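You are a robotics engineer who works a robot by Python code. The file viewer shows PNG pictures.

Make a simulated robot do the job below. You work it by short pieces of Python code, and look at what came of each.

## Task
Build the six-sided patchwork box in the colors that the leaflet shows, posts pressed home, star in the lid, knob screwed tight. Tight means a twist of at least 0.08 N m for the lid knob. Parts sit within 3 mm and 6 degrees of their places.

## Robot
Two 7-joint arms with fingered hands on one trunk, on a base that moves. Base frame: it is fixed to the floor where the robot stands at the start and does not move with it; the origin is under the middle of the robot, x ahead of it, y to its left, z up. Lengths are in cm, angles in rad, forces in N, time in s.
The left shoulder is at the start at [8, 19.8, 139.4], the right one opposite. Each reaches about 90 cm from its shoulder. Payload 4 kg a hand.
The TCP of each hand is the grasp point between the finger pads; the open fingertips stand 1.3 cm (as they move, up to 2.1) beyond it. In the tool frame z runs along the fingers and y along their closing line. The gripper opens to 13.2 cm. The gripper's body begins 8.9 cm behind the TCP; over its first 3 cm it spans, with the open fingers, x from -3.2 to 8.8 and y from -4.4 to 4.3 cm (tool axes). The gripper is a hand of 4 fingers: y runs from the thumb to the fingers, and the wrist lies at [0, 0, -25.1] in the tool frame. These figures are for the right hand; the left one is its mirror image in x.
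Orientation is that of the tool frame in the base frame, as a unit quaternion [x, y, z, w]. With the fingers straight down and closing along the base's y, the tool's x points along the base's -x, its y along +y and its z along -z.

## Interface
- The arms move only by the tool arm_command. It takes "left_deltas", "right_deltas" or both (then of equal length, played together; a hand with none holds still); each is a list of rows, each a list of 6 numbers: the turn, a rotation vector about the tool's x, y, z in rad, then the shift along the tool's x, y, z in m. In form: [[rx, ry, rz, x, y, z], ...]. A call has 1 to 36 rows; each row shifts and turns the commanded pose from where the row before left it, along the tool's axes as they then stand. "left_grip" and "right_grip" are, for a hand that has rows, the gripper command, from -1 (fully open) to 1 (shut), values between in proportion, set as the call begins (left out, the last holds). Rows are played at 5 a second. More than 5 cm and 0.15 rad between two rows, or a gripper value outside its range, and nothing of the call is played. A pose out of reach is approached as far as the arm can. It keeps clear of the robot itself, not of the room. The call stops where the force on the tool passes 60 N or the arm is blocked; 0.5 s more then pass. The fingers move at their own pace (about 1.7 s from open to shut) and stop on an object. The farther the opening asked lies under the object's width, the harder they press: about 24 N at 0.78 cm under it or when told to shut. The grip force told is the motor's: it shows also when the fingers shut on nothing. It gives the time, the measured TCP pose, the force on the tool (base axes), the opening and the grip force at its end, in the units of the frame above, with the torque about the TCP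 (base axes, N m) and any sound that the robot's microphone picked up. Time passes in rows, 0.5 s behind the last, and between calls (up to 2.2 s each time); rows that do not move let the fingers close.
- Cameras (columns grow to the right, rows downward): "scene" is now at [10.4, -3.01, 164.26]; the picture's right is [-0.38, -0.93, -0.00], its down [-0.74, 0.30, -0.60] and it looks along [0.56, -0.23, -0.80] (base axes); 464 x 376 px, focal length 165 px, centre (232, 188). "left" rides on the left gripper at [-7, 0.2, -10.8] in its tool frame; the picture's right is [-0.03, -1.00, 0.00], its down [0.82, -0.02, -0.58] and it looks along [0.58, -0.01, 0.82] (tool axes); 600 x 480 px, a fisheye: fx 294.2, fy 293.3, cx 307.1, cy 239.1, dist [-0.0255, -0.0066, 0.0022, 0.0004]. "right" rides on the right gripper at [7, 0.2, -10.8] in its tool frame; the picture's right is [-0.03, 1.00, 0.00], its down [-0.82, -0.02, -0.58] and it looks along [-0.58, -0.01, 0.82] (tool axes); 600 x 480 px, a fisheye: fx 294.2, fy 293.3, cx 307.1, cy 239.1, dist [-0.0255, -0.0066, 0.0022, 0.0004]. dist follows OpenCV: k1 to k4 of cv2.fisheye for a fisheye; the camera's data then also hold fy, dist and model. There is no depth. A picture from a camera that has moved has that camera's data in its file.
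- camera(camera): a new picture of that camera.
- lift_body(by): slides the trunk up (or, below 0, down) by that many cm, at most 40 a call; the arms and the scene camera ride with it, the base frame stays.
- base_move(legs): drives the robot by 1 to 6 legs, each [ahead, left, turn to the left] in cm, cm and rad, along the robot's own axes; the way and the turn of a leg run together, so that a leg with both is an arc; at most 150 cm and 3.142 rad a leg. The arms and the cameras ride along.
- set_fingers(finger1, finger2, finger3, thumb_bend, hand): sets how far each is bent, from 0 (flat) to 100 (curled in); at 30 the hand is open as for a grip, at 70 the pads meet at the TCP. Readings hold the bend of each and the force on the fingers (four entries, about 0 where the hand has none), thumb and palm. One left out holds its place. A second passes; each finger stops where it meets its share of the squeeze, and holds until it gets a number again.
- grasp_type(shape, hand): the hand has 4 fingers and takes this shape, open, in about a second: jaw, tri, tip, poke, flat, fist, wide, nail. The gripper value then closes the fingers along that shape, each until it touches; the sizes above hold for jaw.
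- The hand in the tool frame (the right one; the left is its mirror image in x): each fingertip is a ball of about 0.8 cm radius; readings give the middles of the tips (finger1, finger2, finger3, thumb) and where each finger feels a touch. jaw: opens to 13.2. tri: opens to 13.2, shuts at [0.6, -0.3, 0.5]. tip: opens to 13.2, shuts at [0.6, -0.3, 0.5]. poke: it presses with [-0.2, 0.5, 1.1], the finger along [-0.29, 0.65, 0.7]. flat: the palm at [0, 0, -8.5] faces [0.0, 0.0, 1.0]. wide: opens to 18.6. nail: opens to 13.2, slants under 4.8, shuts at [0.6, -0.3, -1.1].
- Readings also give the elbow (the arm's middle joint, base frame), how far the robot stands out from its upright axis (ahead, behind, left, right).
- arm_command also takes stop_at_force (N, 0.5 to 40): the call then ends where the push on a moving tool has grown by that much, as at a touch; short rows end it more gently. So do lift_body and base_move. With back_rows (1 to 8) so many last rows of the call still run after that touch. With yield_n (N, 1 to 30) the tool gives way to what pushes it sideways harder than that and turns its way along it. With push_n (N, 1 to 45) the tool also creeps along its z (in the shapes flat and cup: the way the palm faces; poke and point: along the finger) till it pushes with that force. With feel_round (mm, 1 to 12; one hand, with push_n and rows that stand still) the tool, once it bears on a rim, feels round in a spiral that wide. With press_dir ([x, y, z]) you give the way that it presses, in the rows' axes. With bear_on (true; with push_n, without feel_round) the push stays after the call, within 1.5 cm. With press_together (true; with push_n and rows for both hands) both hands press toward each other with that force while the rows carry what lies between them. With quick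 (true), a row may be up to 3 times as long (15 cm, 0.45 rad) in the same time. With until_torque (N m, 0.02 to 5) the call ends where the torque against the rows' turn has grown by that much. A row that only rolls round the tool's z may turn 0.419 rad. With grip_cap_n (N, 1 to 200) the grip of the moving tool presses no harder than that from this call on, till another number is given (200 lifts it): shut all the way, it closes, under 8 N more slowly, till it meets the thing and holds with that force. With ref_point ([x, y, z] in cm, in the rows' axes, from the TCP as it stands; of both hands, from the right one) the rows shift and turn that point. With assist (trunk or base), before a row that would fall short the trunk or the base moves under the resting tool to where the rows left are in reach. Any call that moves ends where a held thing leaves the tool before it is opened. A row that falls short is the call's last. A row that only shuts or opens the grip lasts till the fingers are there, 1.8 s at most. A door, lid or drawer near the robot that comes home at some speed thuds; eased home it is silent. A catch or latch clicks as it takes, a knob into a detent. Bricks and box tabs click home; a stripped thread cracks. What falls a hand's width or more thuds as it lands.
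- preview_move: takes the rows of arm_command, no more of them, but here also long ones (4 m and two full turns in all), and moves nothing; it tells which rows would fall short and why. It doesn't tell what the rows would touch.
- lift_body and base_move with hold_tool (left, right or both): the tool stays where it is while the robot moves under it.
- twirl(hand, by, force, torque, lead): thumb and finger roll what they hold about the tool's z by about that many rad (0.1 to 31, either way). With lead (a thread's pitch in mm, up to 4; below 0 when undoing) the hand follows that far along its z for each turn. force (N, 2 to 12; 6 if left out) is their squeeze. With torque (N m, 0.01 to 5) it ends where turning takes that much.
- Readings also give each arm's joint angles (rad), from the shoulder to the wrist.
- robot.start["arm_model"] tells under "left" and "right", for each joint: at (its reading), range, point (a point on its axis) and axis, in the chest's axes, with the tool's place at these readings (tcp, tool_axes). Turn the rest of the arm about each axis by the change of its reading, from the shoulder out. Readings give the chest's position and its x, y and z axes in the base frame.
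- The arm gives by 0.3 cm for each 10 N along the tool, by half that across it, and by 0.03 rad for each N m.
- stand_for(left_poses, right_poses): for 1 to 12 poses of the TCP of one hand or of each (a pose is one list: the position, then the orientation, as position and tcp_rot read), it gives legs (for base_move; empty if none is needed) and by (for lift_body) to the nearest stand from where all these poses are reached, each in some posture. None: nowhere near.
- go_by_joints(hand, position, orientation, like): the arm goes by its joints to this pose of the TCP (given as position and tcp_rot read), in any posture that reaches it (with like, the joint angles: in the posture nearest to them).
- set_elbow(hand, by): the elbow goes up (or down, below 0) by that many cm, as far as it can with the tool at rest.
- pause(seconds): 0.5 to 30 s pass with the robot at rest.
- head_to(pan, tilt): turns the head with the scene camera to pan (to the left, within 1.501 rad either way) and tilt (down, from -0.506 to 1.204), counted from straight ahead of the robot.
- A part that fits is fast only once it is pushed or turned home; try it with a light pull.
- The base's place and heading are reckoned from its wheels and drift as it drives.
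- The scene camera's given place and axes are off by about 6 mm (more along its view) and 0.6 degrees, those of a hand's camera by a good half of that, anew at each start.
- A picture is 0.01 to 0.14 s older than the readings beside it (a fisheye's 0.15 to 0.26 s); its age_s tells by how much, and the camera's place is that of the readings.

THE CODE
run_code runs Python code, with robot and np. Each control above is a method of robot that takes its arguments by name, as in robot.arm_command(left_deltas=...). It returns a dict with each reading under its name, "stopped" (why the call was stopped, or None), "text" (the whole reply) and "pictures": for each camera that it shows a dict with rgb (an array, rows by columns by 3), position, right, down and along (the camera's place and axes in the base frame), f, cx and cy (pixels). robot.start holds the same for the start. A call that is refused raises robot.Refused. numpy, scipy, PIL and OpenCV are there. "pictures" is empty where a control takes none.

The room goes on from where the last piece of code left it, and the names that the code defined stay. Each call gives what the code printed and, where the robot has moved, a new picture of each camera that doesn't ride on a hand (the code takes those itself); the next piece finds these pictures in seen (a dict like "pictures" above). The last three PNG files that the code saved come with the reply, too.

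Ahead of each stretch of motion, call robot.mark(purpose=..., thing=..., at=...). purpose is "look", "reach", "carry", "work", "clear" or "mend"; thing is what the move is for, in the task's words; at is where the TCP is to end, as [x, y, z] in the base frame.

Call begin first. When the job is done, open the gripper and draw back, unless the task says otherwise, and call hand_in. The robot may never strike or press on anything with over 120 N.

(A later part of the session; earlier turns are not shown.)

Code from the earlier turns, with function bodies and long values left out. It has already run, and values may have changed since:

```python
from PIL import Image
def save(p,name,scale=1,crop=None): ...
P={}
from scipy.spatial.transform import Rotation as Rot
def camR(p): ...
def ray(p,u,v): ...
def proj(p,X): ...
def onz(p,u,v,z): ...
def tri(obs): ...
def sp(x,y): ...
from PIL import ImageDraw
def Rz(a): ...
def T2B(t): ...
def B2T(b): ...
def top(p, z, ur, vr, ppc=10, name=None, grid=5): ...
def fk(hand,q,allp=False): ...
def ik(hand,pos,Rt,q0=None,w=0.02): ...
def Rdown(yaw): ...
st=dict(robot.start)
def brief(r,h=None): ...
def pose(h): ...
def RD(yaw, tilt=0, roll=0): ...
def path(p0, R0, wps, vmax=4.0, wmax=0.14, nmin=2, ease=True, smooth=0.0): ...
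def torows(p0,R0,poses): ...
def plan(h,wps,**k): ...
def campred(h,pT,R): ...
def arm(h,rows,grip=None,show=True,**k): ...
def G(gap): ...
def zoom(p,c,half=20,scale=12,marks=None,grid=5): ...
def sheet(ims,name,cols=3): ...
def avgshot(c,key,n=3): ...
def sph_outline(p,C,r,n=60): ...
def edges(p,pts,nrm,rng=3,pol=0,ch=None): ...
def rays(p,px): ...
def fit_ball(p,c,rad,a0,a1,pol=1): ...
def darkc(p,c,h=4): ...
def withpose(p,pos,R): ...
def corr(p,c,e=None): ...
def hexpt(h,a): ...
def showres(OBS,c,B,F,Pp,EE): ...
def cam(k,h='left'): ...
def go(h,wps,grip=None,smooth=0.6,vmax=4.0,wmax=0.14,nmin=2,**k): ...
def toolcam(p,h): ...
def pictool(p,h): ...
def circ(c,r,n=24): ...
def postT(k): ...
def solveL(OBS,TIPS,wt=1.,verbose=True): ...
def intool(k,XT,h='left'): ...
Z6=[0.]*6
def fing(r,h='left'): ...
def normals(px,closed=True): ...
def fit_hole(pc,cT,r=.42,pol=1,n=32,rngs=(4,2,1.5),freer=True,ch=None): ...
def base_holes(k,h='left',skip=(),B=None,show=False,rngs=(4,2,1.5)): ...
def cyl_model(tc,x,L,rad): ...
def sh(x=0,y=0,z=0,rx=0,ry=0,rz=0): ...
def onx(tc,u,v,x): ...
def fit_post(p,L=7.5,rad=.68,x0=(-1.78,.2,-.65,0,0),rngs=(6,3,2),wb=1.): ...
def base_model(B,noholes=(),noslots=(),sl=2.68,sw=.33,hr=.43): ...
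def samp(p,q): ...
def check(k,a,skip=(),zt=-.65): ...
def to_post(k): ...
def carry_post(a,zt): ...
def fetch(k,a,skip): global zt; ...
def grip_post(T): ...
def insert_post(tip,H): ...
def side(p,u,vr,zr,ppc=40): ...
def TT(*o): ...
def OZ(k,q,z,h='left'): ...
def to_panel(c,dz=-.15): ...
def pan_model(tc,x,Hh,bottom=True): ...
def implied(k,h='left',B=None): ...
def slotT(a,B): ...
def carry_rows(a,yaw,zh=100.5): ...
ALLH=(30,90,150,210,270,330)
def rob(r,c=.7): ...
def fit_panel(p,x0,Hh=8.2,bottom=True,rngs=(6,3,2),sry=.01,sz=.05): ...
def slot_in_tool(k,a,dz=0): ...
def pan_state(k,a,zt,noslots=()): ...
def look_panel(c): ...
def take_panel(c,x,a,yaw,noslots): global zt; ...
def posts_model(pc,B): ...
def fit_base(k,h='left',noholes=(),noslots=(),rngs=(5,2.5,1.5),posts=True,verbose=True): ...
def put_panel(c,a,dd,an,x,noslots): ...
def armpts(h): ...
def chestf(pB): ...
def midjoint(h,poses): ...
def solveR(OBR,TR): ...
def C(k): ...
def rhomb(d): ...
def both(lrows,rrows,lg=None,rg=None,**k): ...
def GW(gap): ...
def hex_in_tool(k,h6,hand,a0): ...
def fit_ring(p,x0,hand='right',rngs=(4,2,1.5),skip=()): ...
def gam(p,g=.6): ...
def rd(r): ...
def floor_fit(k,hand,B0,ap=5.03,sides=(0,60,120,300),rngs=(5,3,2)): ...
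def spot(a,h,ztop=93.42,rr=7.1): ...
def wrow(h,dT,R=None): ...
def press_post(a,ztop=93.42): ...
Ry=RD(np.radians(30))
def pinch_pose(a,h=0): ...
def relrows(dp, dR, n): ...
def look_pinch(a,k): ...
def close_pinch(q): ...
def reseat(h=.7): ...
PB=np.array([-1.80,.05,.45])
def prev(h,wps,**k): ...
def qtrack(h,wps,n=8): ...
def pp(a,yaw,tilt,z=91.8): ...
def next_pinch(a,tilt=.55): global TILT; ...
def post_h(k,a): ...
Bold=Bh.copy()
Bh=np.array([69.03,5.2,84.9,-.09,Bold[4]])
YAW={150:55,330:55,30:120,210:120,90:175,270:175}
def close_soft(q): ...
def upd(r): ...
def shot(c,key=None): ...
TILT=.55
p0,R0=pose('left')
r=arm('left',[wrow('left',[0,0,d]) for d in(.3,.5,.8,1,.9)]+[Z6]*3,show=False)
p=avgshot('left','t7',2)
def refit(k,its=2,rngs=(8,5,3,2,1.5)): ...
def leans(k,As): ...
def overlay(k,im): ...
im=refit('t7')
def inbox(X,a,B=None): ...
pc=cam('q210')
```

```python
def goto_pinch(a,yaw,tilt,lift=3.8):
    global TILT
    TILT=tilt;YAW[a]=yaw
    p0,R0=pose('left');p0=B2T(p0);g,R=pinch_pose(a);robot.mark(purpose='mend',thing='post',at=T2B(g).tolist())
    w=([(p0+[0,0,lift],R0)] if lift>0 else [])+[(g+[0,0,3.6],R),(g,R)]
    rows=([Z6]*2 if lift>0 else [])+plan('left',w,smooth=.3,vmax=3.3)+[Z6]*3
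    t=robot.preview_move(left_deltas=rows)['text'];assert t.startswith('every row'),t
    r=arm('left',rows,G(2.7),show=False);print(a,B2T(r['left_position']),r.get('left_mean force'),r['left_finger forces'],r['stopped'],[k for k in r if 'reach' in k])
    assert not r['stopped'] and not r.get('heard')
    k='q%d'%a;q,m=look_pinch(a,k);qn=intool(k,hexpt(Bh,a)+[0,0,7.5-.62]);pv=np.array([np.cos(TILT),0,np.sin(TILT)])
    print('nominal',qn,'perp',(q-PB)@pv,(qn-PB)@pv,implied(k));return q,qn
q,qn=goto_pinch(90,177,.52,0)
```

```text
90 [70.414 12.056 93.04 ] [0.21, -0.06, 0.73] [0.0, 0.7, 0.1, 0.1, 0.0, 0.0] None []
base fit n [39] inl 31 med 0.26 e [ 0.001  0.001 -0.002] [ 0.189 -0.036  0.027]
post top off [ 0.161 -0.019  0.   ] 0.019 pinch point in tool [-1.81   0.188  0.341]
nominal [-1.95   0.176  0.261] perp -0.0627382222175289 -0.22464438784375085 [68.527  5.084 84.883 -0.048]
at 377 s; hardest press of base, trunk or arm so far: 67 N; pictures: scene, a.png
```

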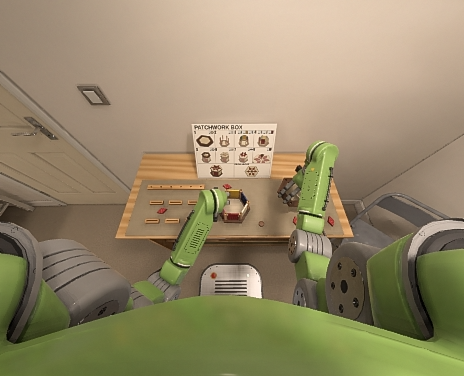

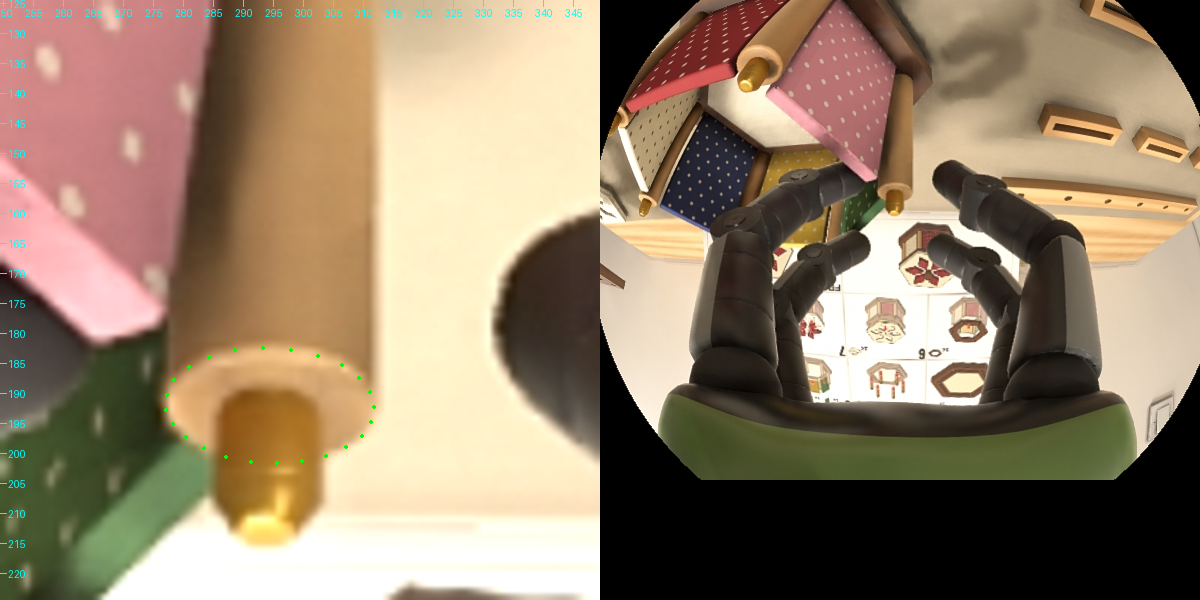

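```python
def close_c(qn,bias=-.03):
    ax=np.array([-np.sin(TILT),0,np.cos(TILT)]);pv=np.array([np.cos(TILT),0,np.sin(TILT)]);d=qn-PB;d=pv*(d@pv+bias)+np.array([0,d[1],0])+ax*(d@ax)
    r=arm('left',[sh(*d)]+[Z6]*8,1,show=False,grip_cap_n=12)
    if r['left_finger forces'][0]<5: r=upd(robot.pause(seconds=.6))
    fing(r);t=r['left_touch'];f=np.array(r['left_fingertips']);off=np.mean([(np.array(t[i])-f[i])@pv for i in(0,3)])
    print(d,B2T(r['left_position']),B2T(r['left_contact_force']),'off',round(off,2));return off
off=close_c(qn)
avgshot('left','t5',1);c=post_h('t5',90);pv=np.array([np.cos(TILT),0,np.sin(TILT)])
pe=(intool('t5',c)-np.array(st['left_fingertips'])[[0,3]].mean(0))@pv;print('post perp',pe)
if abs(pe)<.16 and abs(off)<.15:
    h=reseat(.75);print(h);fing(st)
    if h=='snap':
        r=arm('left',[Z6]*3,G(2.7),show=False);print(r['left_finger_gap'],r['left_finger forces'])
sheet([Image.fromarray(gam(p,.8)['rgb'].astype(np.uint8)).crop((0,0,400,270)).resize((920,621),Image.LANCZOS) for p in(P['t5'],avgshot('left','t6',1))],'a.png',2)
```

```text
{'finger_gap': 0.66, 'finger_force': 11.9, 'bend': [67.0, 71.0, 72.0, 67.0], 'finger forces': [10.6, 0.0, 0.0, 0.0, 10.5, 0.1], 'fingertips': [[-1.79, 1.37, 0.48], [1.8, 0.67, 0.4], [1.78, -0.51, 0.34], [-1.83, -1.17, 0.48]], 'touch': [[-1.97, 0.73, 0.52], None, None, [-1.95, -0.61, 0.37]]}
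[-0.176  0.126 -0.204] [70.285 11.949 93.08 ] [0.408 0.06  0.   ] off -0.15
base fit n [38] inl 30 med 0.24 e [-0.     0.001 -0.001] [ 0.039 -0.115  0.011]
t5 top off [ 0.08 -0.05  0.  ] 0.016 in tool [-1.37  0.07 -0.1 ] implied [68.67  5.16 84.9  -0.05]
post perp 0.099083902163876
lift 0.71 [0.31 0.56 0.  ] None None
   >>> HEARD snap
press -0.3 [-1.093 -0.233  2.2  ] True snap
snap
{'finger_gap': 0.72, 'finger_force': 12.1, 'bend': [68.0, 71.0, 72.0, 67.0], 'finger forces': [11.5, 0.0, 0.0, 0.0, 11.0, 0.0], 'fingertips': [[-1.76, 1.18, 0.38], [1.8, 0.67, 0.4], [1.78, -0.51, 0.34], [-1.73, -1.19, 0.57]], 'touch': [[-1.92, 0.66, 0.43], None, None, [-1.91, -0.68, 0.4]]}
2.7 [0.0, 0.1, 0.0, 0.0, 0.0, 0.1]
at 384 s; hardest press of base, trunk or arm so far: 67 N; pictures: scene, a.png
```

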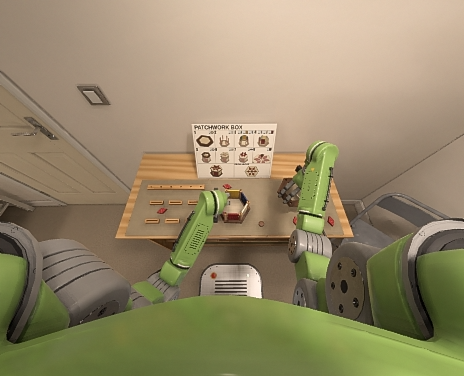

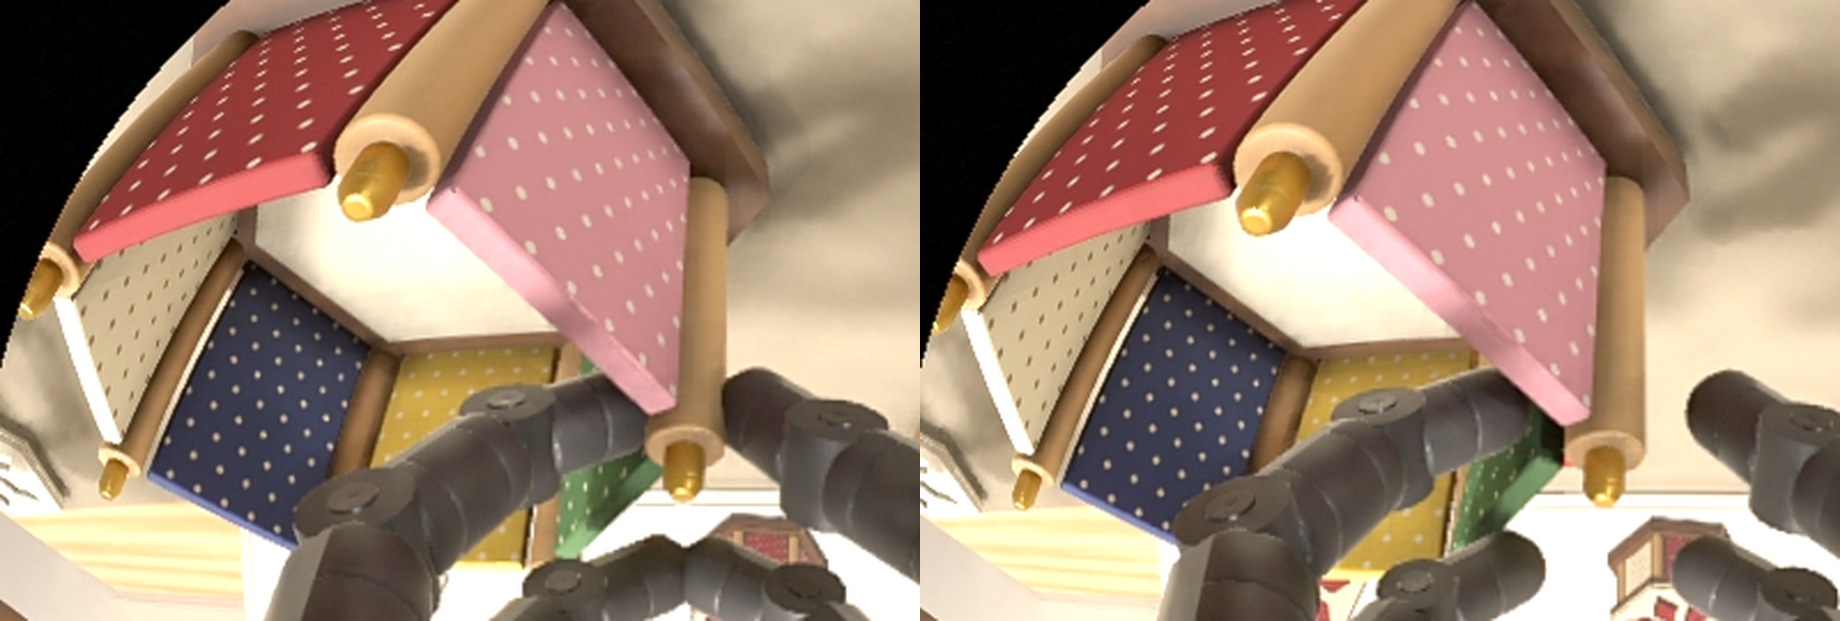

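```python
Bh[:2]=[68.64,5.1];Bh[3]=-.05
q,qn=goto_pinch(30,120,.47,3.8)
```

```text
30 [75.603  7.139 93.08 ] [0.2, -0.42, 1.48] [0.1, 1.8, 0.0, 0.0, 0.0, 0.0] None []
base fit n [40] inl 35 med 0.25 e [ 0.001 -0.001 -0.007] [0.17  0.127 0.031]
post top off [ 0.004 -0.003  0.   ] 0.013 pinch point in tool [-1.775  0.278  0.516]
nominal [-1.779  0.28   0.514] perp 0.05239685754590759 0.04817350451405388 [68.55   4.949 84.876 -0.043]
at 388 s; hardest press of base, trunk or arm so far: 67 N; pictures: scene, a.png
```

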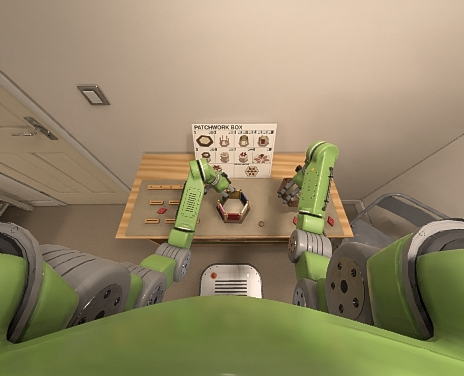

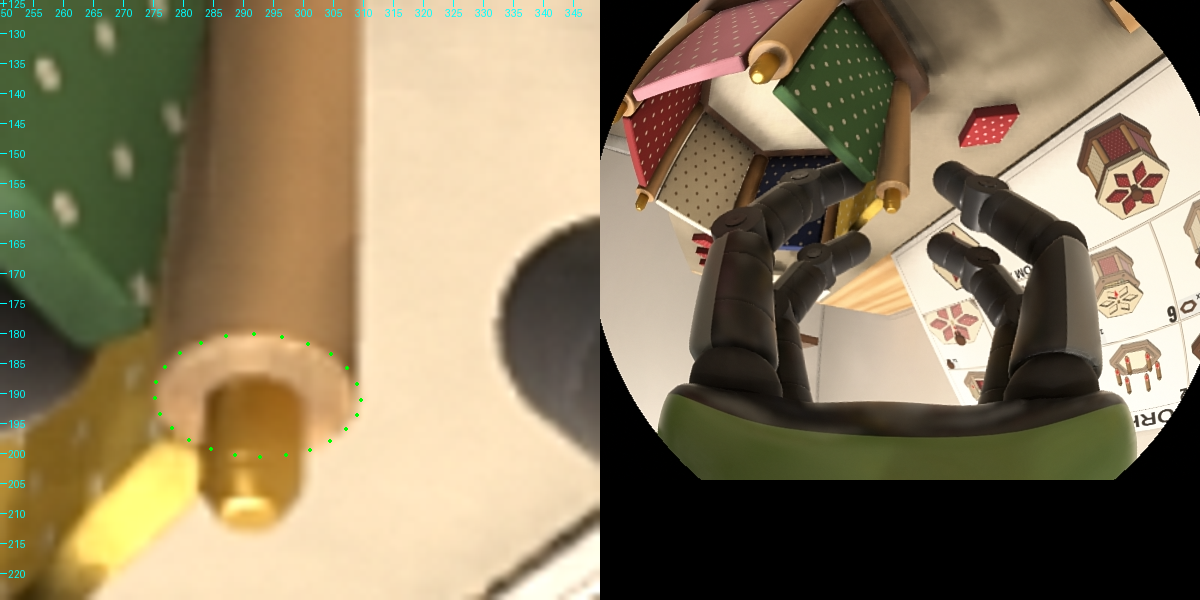

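```python
def nudge(a,q):
    robot.mark(purpose='work',thing='post',at=pose('left')[0].tolist())
    f=np.array(st['left_fingertips'])[3];gap=q[1]-f[1]-1.49
    up=np.array(wrow('left',[0,0,.2]))
    r=arm('left',[(up+np.array(sh(0,gap-.25))).tolist(),Z6],show=False);print(r['left_finger forces'])
    for i in range(4):
        r=arm('left',[sh(0,.1)]*(3 if i==0 else 1)+[Z6],stop_at_force=1.2,show=False);print(r['left_finger forces'],r['left_contact_force'],bool(r['stopped']))
        if r['left_finger forces'][4]>.6: break
    avgshot('left','t5',2);post_h('t5',a)
    sheet([zoom(gam(P[k],.9),(300,175),50,8) for k in('q%d'%a,'t5')],'a.png',2)
nudge(30,q)
```

```text
[0.0, 0.0, 0.0, 0.1, 0.1, 0.0]
[0.0, 0.0, 0.0, 0.0, 0.0, 0.0] [-0.6, 0.2, 0.8] False
[0.1, 0.0, 0.0, 0.0, 0.4, 0.0] [-0.1, -0.1, 0.3] False
   >>> HEARD pop
[0.0, 0.0, 0.0, 0.0, 0.1, 0.0] [-0.2, 0.6, 0.3] False
[0.0, 0.0, 0.0, 0.1, 0.1, 0.0] [0.2, 0.0, 0.3] False
base fit n [37] inl 24 med 0.5 e [-0.001 -0.     0.003] [0.155 0.147 0.083]
t5 top off [-0.07 -0.02  0.  ] 0.018 in tool [-1.5  -0.67  0.15] implied [68.45  4.96 84.81 -0.05]
at 392 s; hardest press of base, trunk or arm so far: 67 N; pictures: scene, a.png
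```

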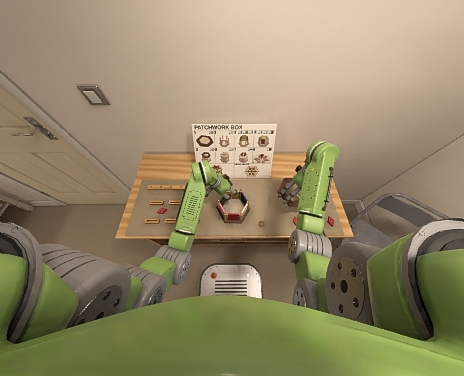

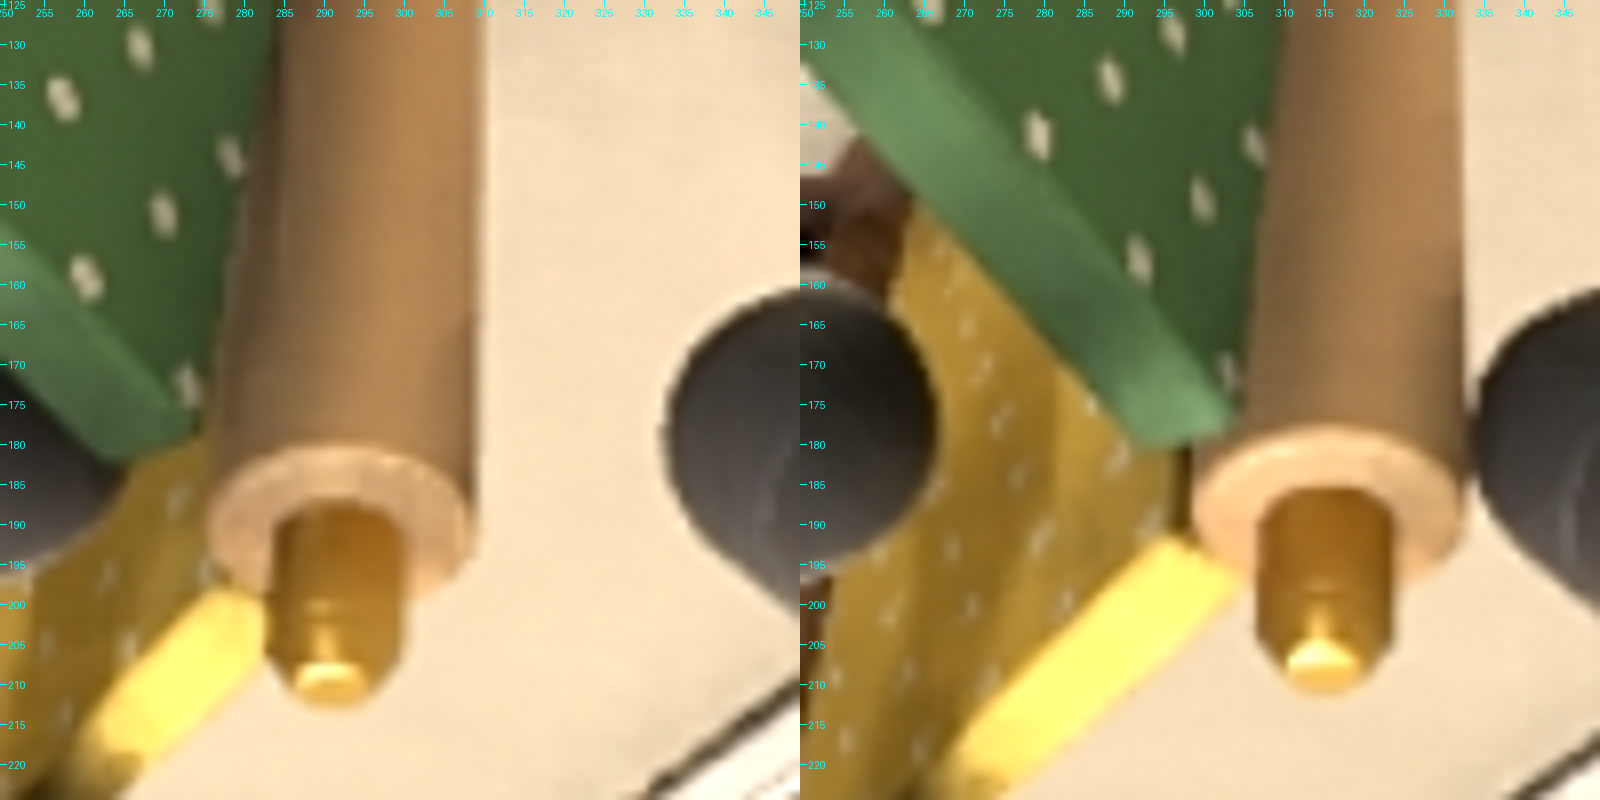

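```python
avgshot('left','t5',2);post_h('t5',30)
qn=intool('t5',hexpt(Bh,30)+[0,0,7.5-.52]);d=qn-PB;print(d)
robot.mark(purpose='mend',thing='post',at=(pose('left')[0]+pose('left')[1]@d).tolist())
r=arm('left',[sh(*(d*.5))]*2+[Z6]*3,show=False);print(r.get('left_mean force'),r['left_finger forces'])
q,m=look_pinch(30,'q30');qn=intool('q30',hexpt(Bh,30)+[0,0,7.5-.52]);print(qn,(qn-PB)@[np.cos(TILT),0,np.sin(TILT)])
```

```text
base fit n [39] inl 27 med 0.52 e [ 0.    -0.001  0.001] [0.157 0.123 0.068]
t5 top off [-0.1  -0.03  0.  ] 0.016 in tool [-1.52 -0.67  0.13] implied [68.46  4.97 84.84 -0.05]
[ 0.071 -0.813  0.152]
[-0.38, 0.04, 0.28] [0.0, 0.0, 0.1, 0.0, 0.0, 0.1]
base fit n [36] inl 29 med 0.5 e [-0.001  0.001 -0.008] [ 0.158  0.157 -0.032]
post top off [-0.049  0.126  0.   ] 0.019 pinch point in tool [-2.046 -0.143  0.35 ]
[-1.881 -0.124  0.321] -0.1307235479503906
at 393 s; hardest press of base, trunk or arm so far: 67 N; pictures: scene, a.png
```

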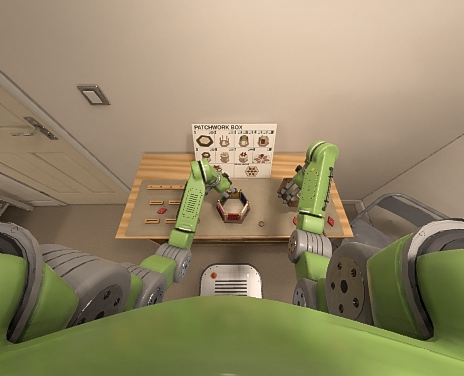

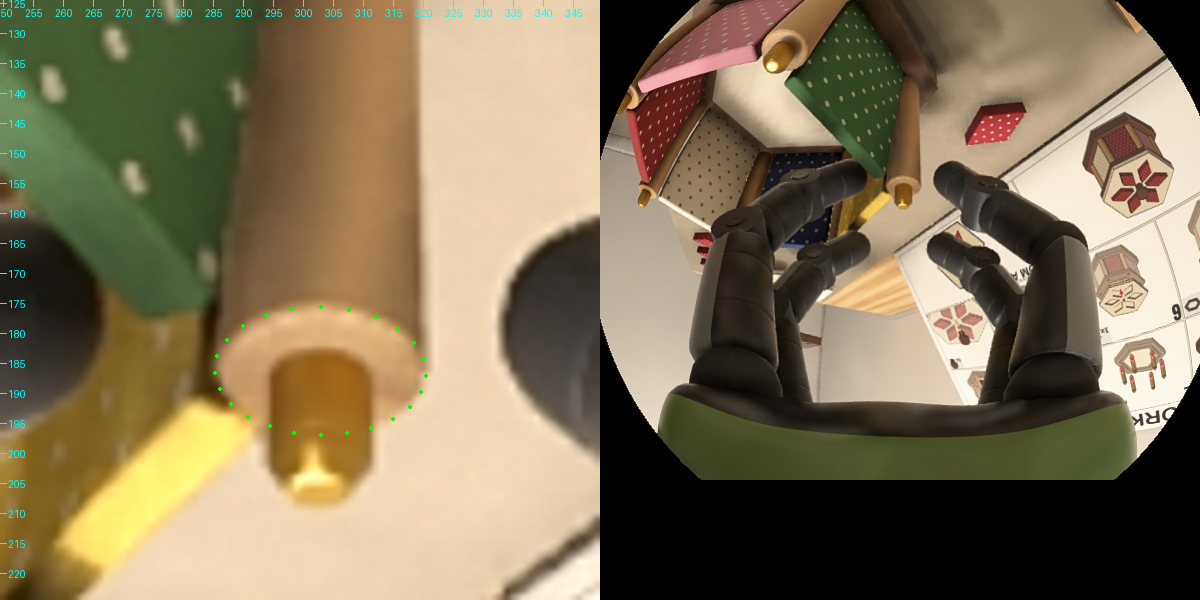

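```python
off=close_c(qn,-.05)
avgshot('left','t5',1);c=post_h('t5',30);pv=np.array([np.cos(TILT),0,np.sin(TILT)])
pe=(intool('t5',c)-np.array(st['left_fingertips'])[[0,3]].mean(0))@pv;print('post perp',pe)
if abs(pe)<.16 and abs(off)<.2:
    h=reseat(.75);print(h);fing(st)
    if h=='snap':
        r=arm('left',[Z6]*3,G(2.7),show=False);print(r['left_finger_gap'],r['left_finger forces'])
sheet([Image.fromarray(gam(p,.8)['rgb'].astype(np.uint8)).crop((0,0,400,270)).resize((920,621),Image.LANCZOS) for p in(P['t5'],avgshot('left','t6',1))],'a.png',2)
```

```text
{'finger_gap': 0.56, 'finger_force': 11.9, 'bend': [67.0, 71.0, 72.0, 68.0], 'finger forces': [10.5, 0.0, 0.0, 0.0, 10.6, 0.0], 'fingertips': [[-1.81, 1.39, 0.43], [1.79, 0.69, 0.46], [1.86, -0.39, 0.47], [-1.83, -0.96, 0.42]], 'touch': [[-1.85, 1.01, 0.38], None, None, [-2.02, -0.5, 0.45]]}
[-0.126 -0.174 -0.151] [75.341  6.934 93.11 ] [-0.68  -0.712  0.3  ] off -0.11
base fit n [42] inl 34 med 0.19 e [ 0.    -0.001 -0.006] [0.161 0.079 0.105]
t5 top off [-0.07 -0.04  0.  ] 0.012 in tool [-1.54  0.19  0.05] implied [68.54  5.01 84.8  -0.04]
post perp 0.07820847645129306
lift 0.76 [ 0.104  0.8   -0.7  ] None None
   >>> HEARD snap
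press -0.22 [-0.218 -0.522  1.9  ] True snap
snap
{'finger_gap': 0.58, 'finger_force': 11.9, 'bend': [67.0, 71.0, 72.0, 68.0], 'finger forces': [11.8, 0.0, 0.1, 0.0, 11.4, 0.0], 'fingertips': [[-1.81, 1.39, 0.43], [1.79, 0.69, 0.46], [1.86, -0.39, 0.47], [-1.83, -0.96, 0.42]], 'touch': [[-1.85, 0.86, 0.44], None, None, [-1.92, -0.51, 0.32]]}
2.75 [0.0, 0.1, 0.0, 0.1, 0.0, 0.0]
at 399 s; hardest press of base, trunk or arm so far: 67 N; pictures: scene, a.png
```

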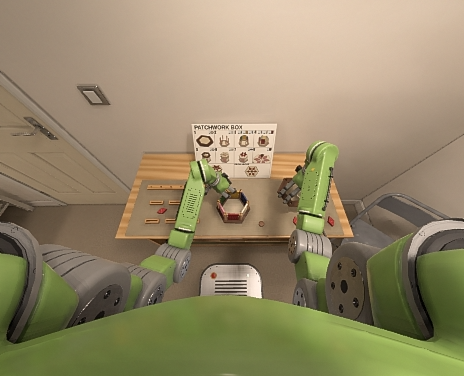

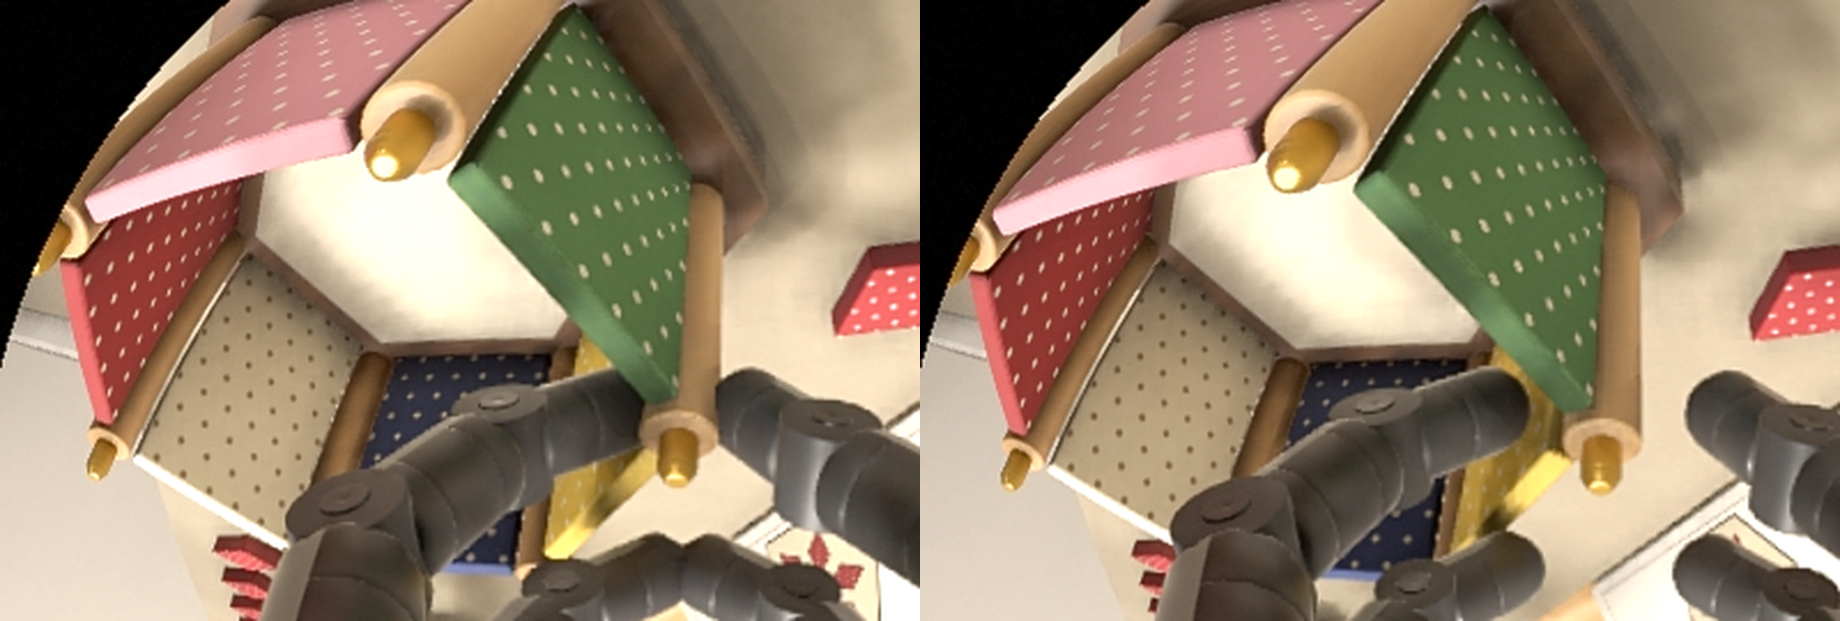

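```python
p=avgshot('right','rf',3)
xf,m,px=fit_ring(p,[-.03,.02,.05,0,-.011,0]);print(xf,m)
im=Image.fromarray(gam(p,.8)['rgb'].astype(np.uint8)).resize((1200,960),Image.BICUBIC);d=ImageDraw.Draw(im)
for qx in px: d.ellipse([2*qx[0]-.5,2*qx[1]-.5,2*qx[0]+1.5,2*qx[1]+1.5],fill=(0,255,0))
im.save('a.png')
refit('t6',1,(5,3,2));print(leans('t6',(30,90,210)))
print(st['right_joint angles'],B2T(pose('right')[0]),Rot.from_matrix(Ry.T@pose('right')[1]).as_rotvec())
```

```text
[-0.034  0.054  0.075  0.001 -0.006 -0.001] 0.15951341455902257
base fit n [44] inl 37 med 0.23 e [ 0.001 -0.    -0.002] [ 0.026 -0.015  0.008]
[68.527  4.883 84.9   -0.04   6.974]
30 [ 0.01 -0.01] 0.011
90 [0.01 0.01] 0.014
210 [-0.02 -0.03] 0.022
{30: array([ 0.014, -0.012]), 90: array([0.014, 0.006]), 210: array([-0.015, -0.03 ])}
[0.276, -0.204, 0.941, 1.208, 2.131, 2.536, -0.251] [ 71.923 -24.203  95.96 ] [-0.004 -0.     0.002]
at 399 s; hardest press of base, trunk or arm so far: 67 N; pictures: a.png
```

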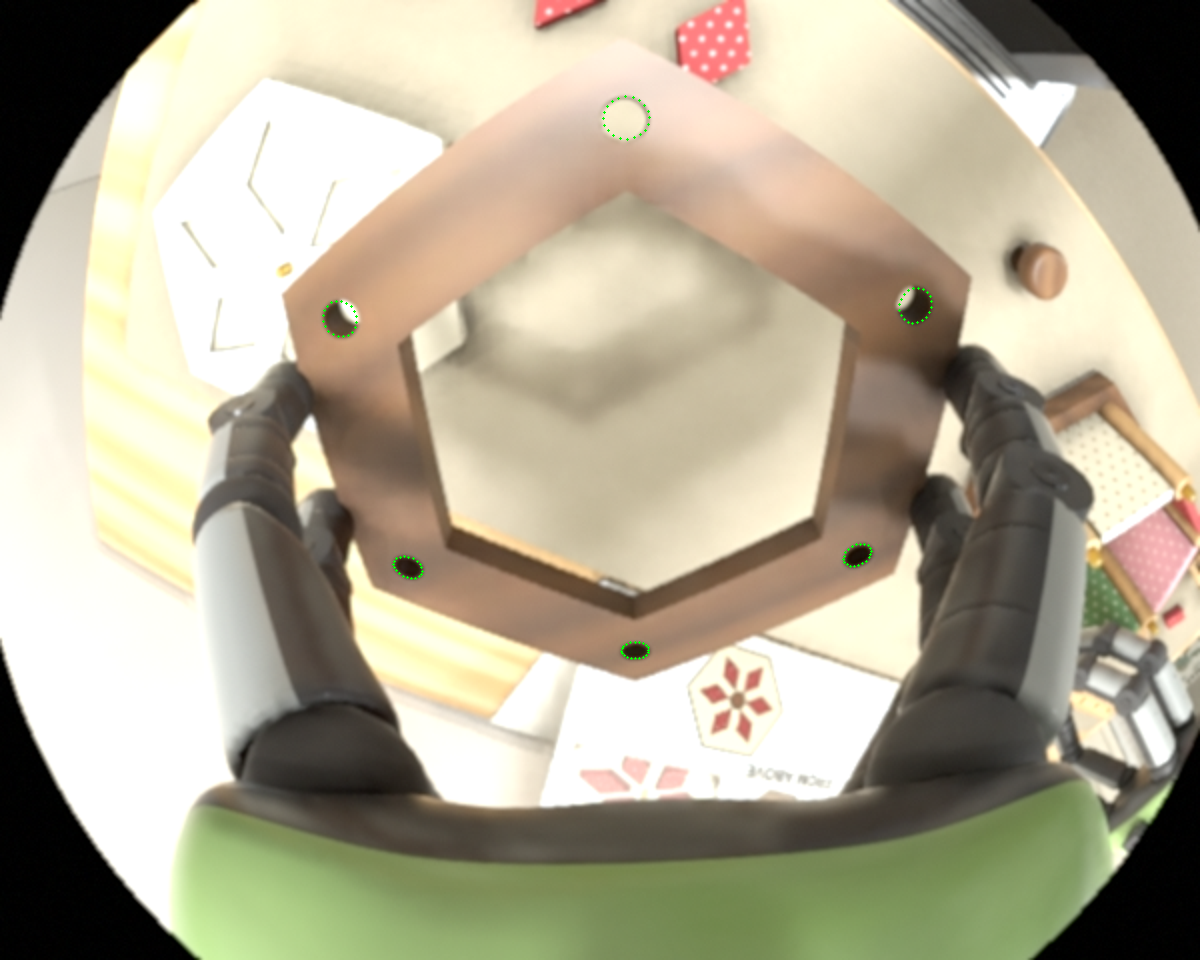

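```python
RL=RD(np.radians(100),.45);gl=np.array([68,22.5,96.5])
robot.mark(purpose='clear',thing='post',at=T2B(gl).tolist())
r=arm('left',[wrow('left',[0,0,d]) for d in(.8,1.6,1.4)],show=False)
Rf=RD(np.radians(30)-.042,.004);gr=np.array([68.5,4.9,95.2])
L=plan('left',[(gl,RL)],vmax=3.5)
Rr=[Z6]*1+plan('right',[(gr+[.3,-3,.9],Rf),(gr,Rf)],smooth=.4,vmax=3.6)+[Z6]*3
print(len(L),len(Rr),midjoint('left',[(T2B(gl),RL)]).round(2))
t=robot.preview_move(left_deltas=L+[Z6]*(len(Rr)-len(L)),right_deltas=Rr)['text'];assert t.startswith('every row'),t
robot.mark(purpose='carry',thing='top frame',at=T2B(gr).tolist())
r=both(L,Rr,G(9))
avgshot('right','rh',3);avgshot('left','lh',3)
sheet([Image.fromarray(gam(P[k],.8)['rgb'].astype(np.uint8)).resize((930,744),Image.LANCZOS) for k in('lh','rh')],'a.png',2)
```

```text
7 15 [[ 2.69 18.73  0.21 -0.32  2.59 -0.88  0.  ]]
t=404.0 stop=None
 left T[67.86 22.65 96.49] F[0.5 0.6 0.4] M[-0.03  0.02 -0.02] gap 8.96 gf 0.1
 right T[68.32  4.99 95.17] F[-0.4 -0.1 -0.9] M[ 0.03 -0.02  0.01] gap 14.51 gf 10.4
at 404 s; hardest press of base, trunk or arm so far: 67 N; pictures: scene, a.png
```

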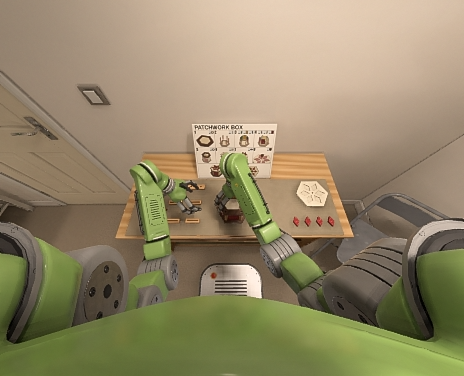

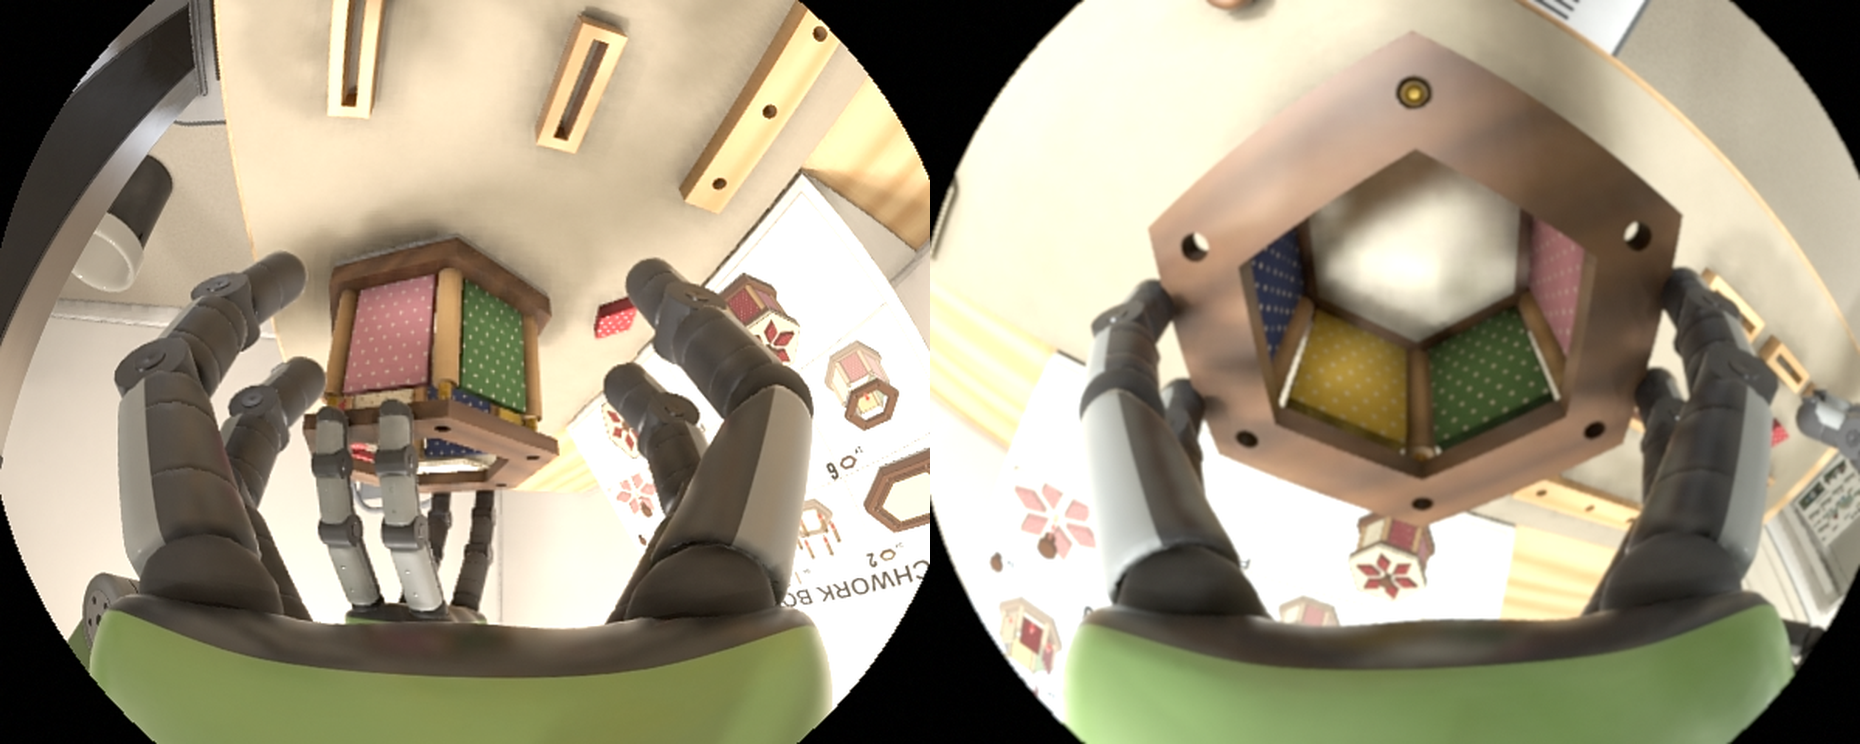

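```python
def meas(k,show=True):
    global xf
    p=P[k];xf,m,px=fit_ring(p,xf);tc=toolcam(p,'right')
    x,mm,pf=floor_fit(k,'right',Bh)
    B=np.array([x[0],x[1],84.9,x[2],Bh[4]])
    pins={a:intool(k,hexpt(B,a)+[0,0,8.45],'right') for a in(210,30,90,150,270,330)}
    Rr=Rot.from_rotvec(xf[3:]).as_matrix()
    # holes at the frame's bottom face
    holes={}
    for a in pins:
        cs=[xf[:3]+Rr@np.r_[Bh[4]*np.cos(t),Bh[4]*np.sin(t),1.02] for t in np.radians(np.arange(0,360,60))]
        holes[a]=min(cs,key=lambda c:np.linalg.norm(c-pins[a]))
    print('ring',xf.round(3),'floor',x.round(3),round(mm,2))
    for a in(210,30): print(a,'pin-hole (floor)',(pins[a]-holes[a]).round(2))
    c=np.mean([pins[a]-holes[a] for a in pins],0);print('mean',c.round(2))
    return pins,holes,tc,px,pf,B
pins,holes,tc,px,pf,B=meas('rh')
sh30=[intool('rh',B2T(x),'right') for x in circ(hexpt(B,30)+[0,0,7.5],.69,20)]
ims=[zoom(gam(P['rh'],.8),(312,59),16,19,np.vstack([px,proj(tc,pins[210])])),zoom(gam(P['rh'],.7),(316,288),16,19,proj(tc,np.array(sh30))),zoom(gam(P['rh'],.8),(312,185),100,3,pf,grid=0)]
sheet(ims,'a.png',3)
zoom(gam(P['lh'],.7),(280,265),90,9,grid=10).crop((0,400,1620,1300)).save('b.png')
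```

```text
ring [-0.055  0.031  0.125 -0.005 -0.006 -0.004] floor [68.523  4.993 -0.036  5.039] 0.09
210 pin-hole (floor) [-0.09  0.04  0.64]
30 pin-hole (floor) [-0.09 -0.    0.64]
mean [-0.09  0.02  0.64]
at 404 s; hardest press of base, trunk or arm so far: 67 N; pictures: a.png, b.png
```

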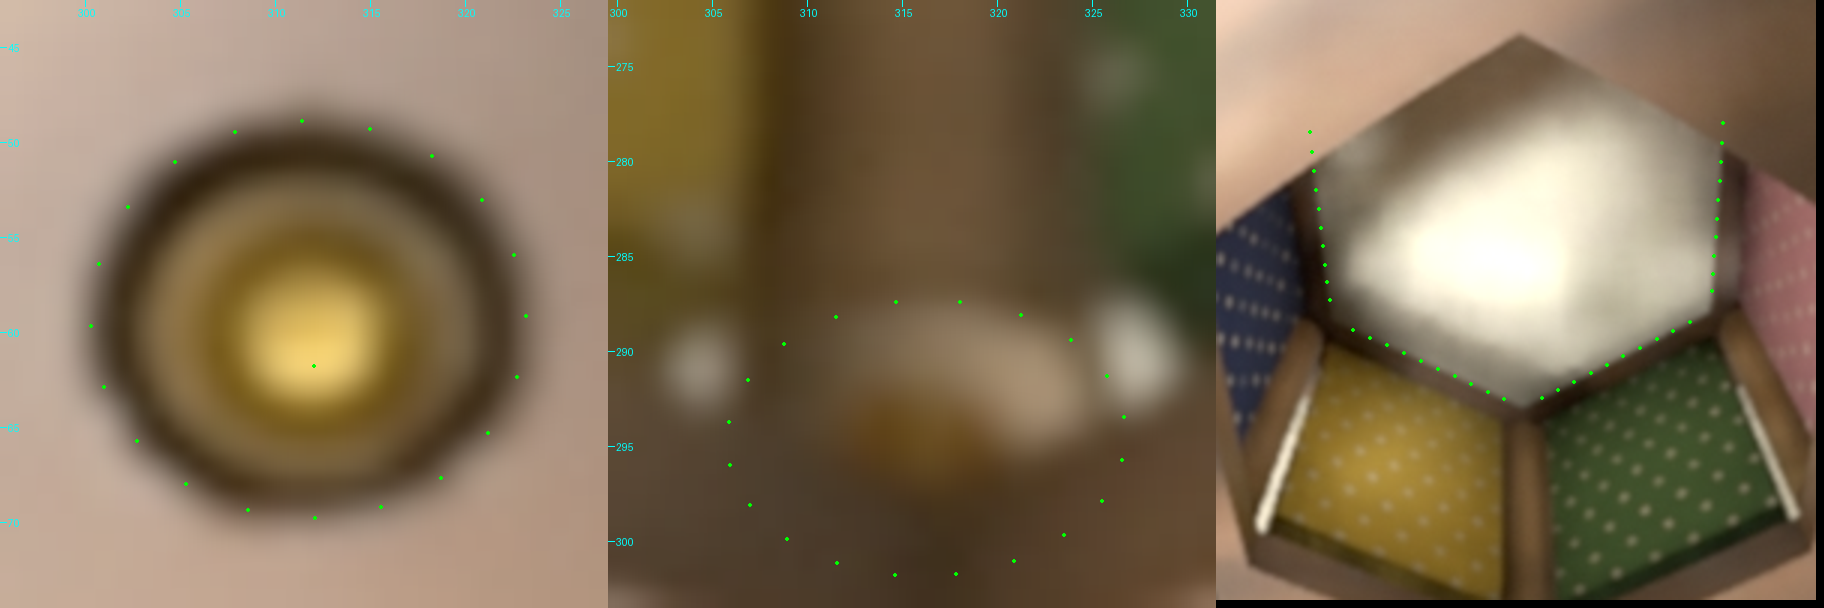

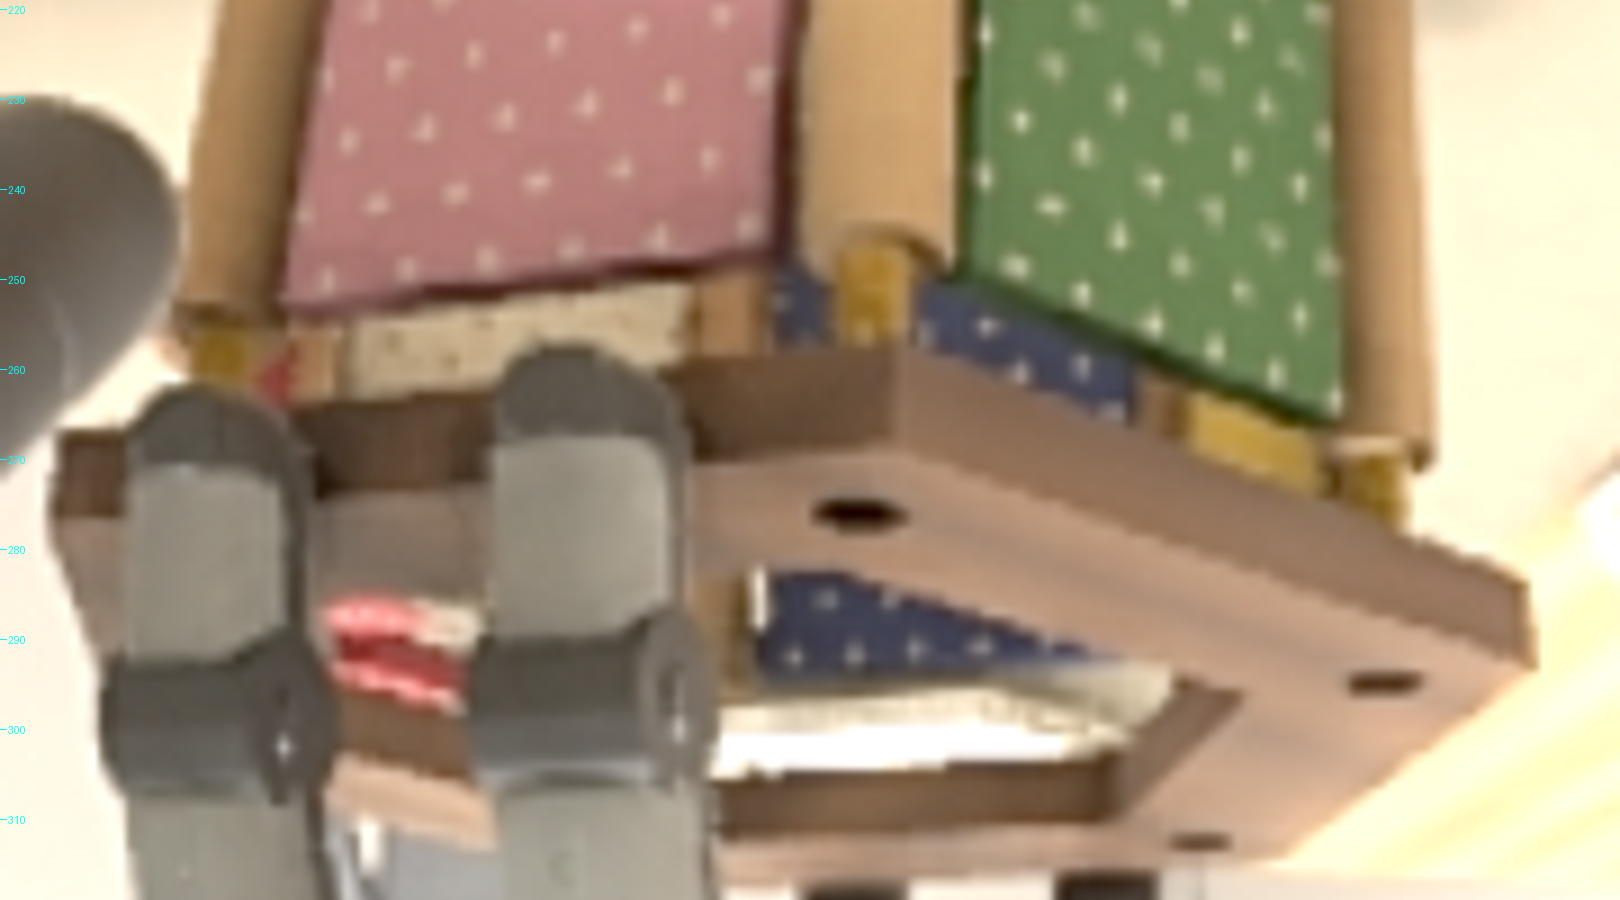

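```python
def pin_tip(k):
    p=P[k];img=np.asarray(p['rgb'],float);y0,x0=50,302;w=img[y0:y0+20,x0:x0+20];g=w[...,0]+w[...,1]-2*w[...,2];g=g*(w.sum(-1)/w.sum(-1).max())**2
    mk=np.clip(g-.6*g.max(),0,None);yy,xx=np.mgrid[:20,:20];return np.array([x0+(mk*xx).sum()/mk.sum(),y0+(mk*yy).sum()/mk.sum()])
def report(k):
    pins,holes,tc,px,pf,B=meas(k);t=pin_tip(k);X=onz(tc,*t,pins[210][2]);print('tip px',t.round(1),'near pin-hole',(X-holes[210]).round(3))
    sh30=[intool(k,B2T(x),'right') for x in circ(hexpt(B,30)+[0,0,7.5],.69,20)]
    sheet([zoom(gam(P[k],.8),(312,59),16,19,np.vstack([px,proj(tc,pins[210]),t])),zoom(gam(P[k],.7),(316,296),16,19,proj(tc,np.array(sh30))),zoom(gam(avgshot('left','lh2',1),.7),(285,258),20,15)],'a.png',3)
report('rh')
r=arm('right',[sh(-.015,.01,.2)]*3+[Z6]*3,stop_at_force=1.5,show=False);print(B2T(r['right_position']),r.get('right_mean force'),r['stopped'])
avgshot('right','rh',3);report('rh')
```

```text
ring [-0.055  0.031  0.125 -0.005 -0.006 -0.004] floor [68.523  4.993 -0.036  5.039] 0.09
210 pin-hole (floor) [-0.09  0.04  0.64]
30 pin-hole (floor) [-0.09 -0.    0.64]
mean [-0.09  0.02  0.64]
tip px [312.2  61.1] near pin-hole [-0.062  0.043  0.643]
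[68.492  5.027 94.65 ] [-0.34, 0.33, -0.68] None
ring [-0.049  0.031  0.119 -0.005 -0.006 -0.005] floor [68.416  4.968 -0.043  5.035] 0.1
210 pin-hole (floor) [-0.04  0.08  0.07]
30 pin-hole (floor) [-0.04 -0.05  0.07]
mean [-0.04  0.01  0.07]
tip px [311.7  58.8] near pin-hole [0.027 0.015 0.071]
at 405 s; hardest press of base, trunk or arm so far: 67 N; pictures: scene, a.png
```

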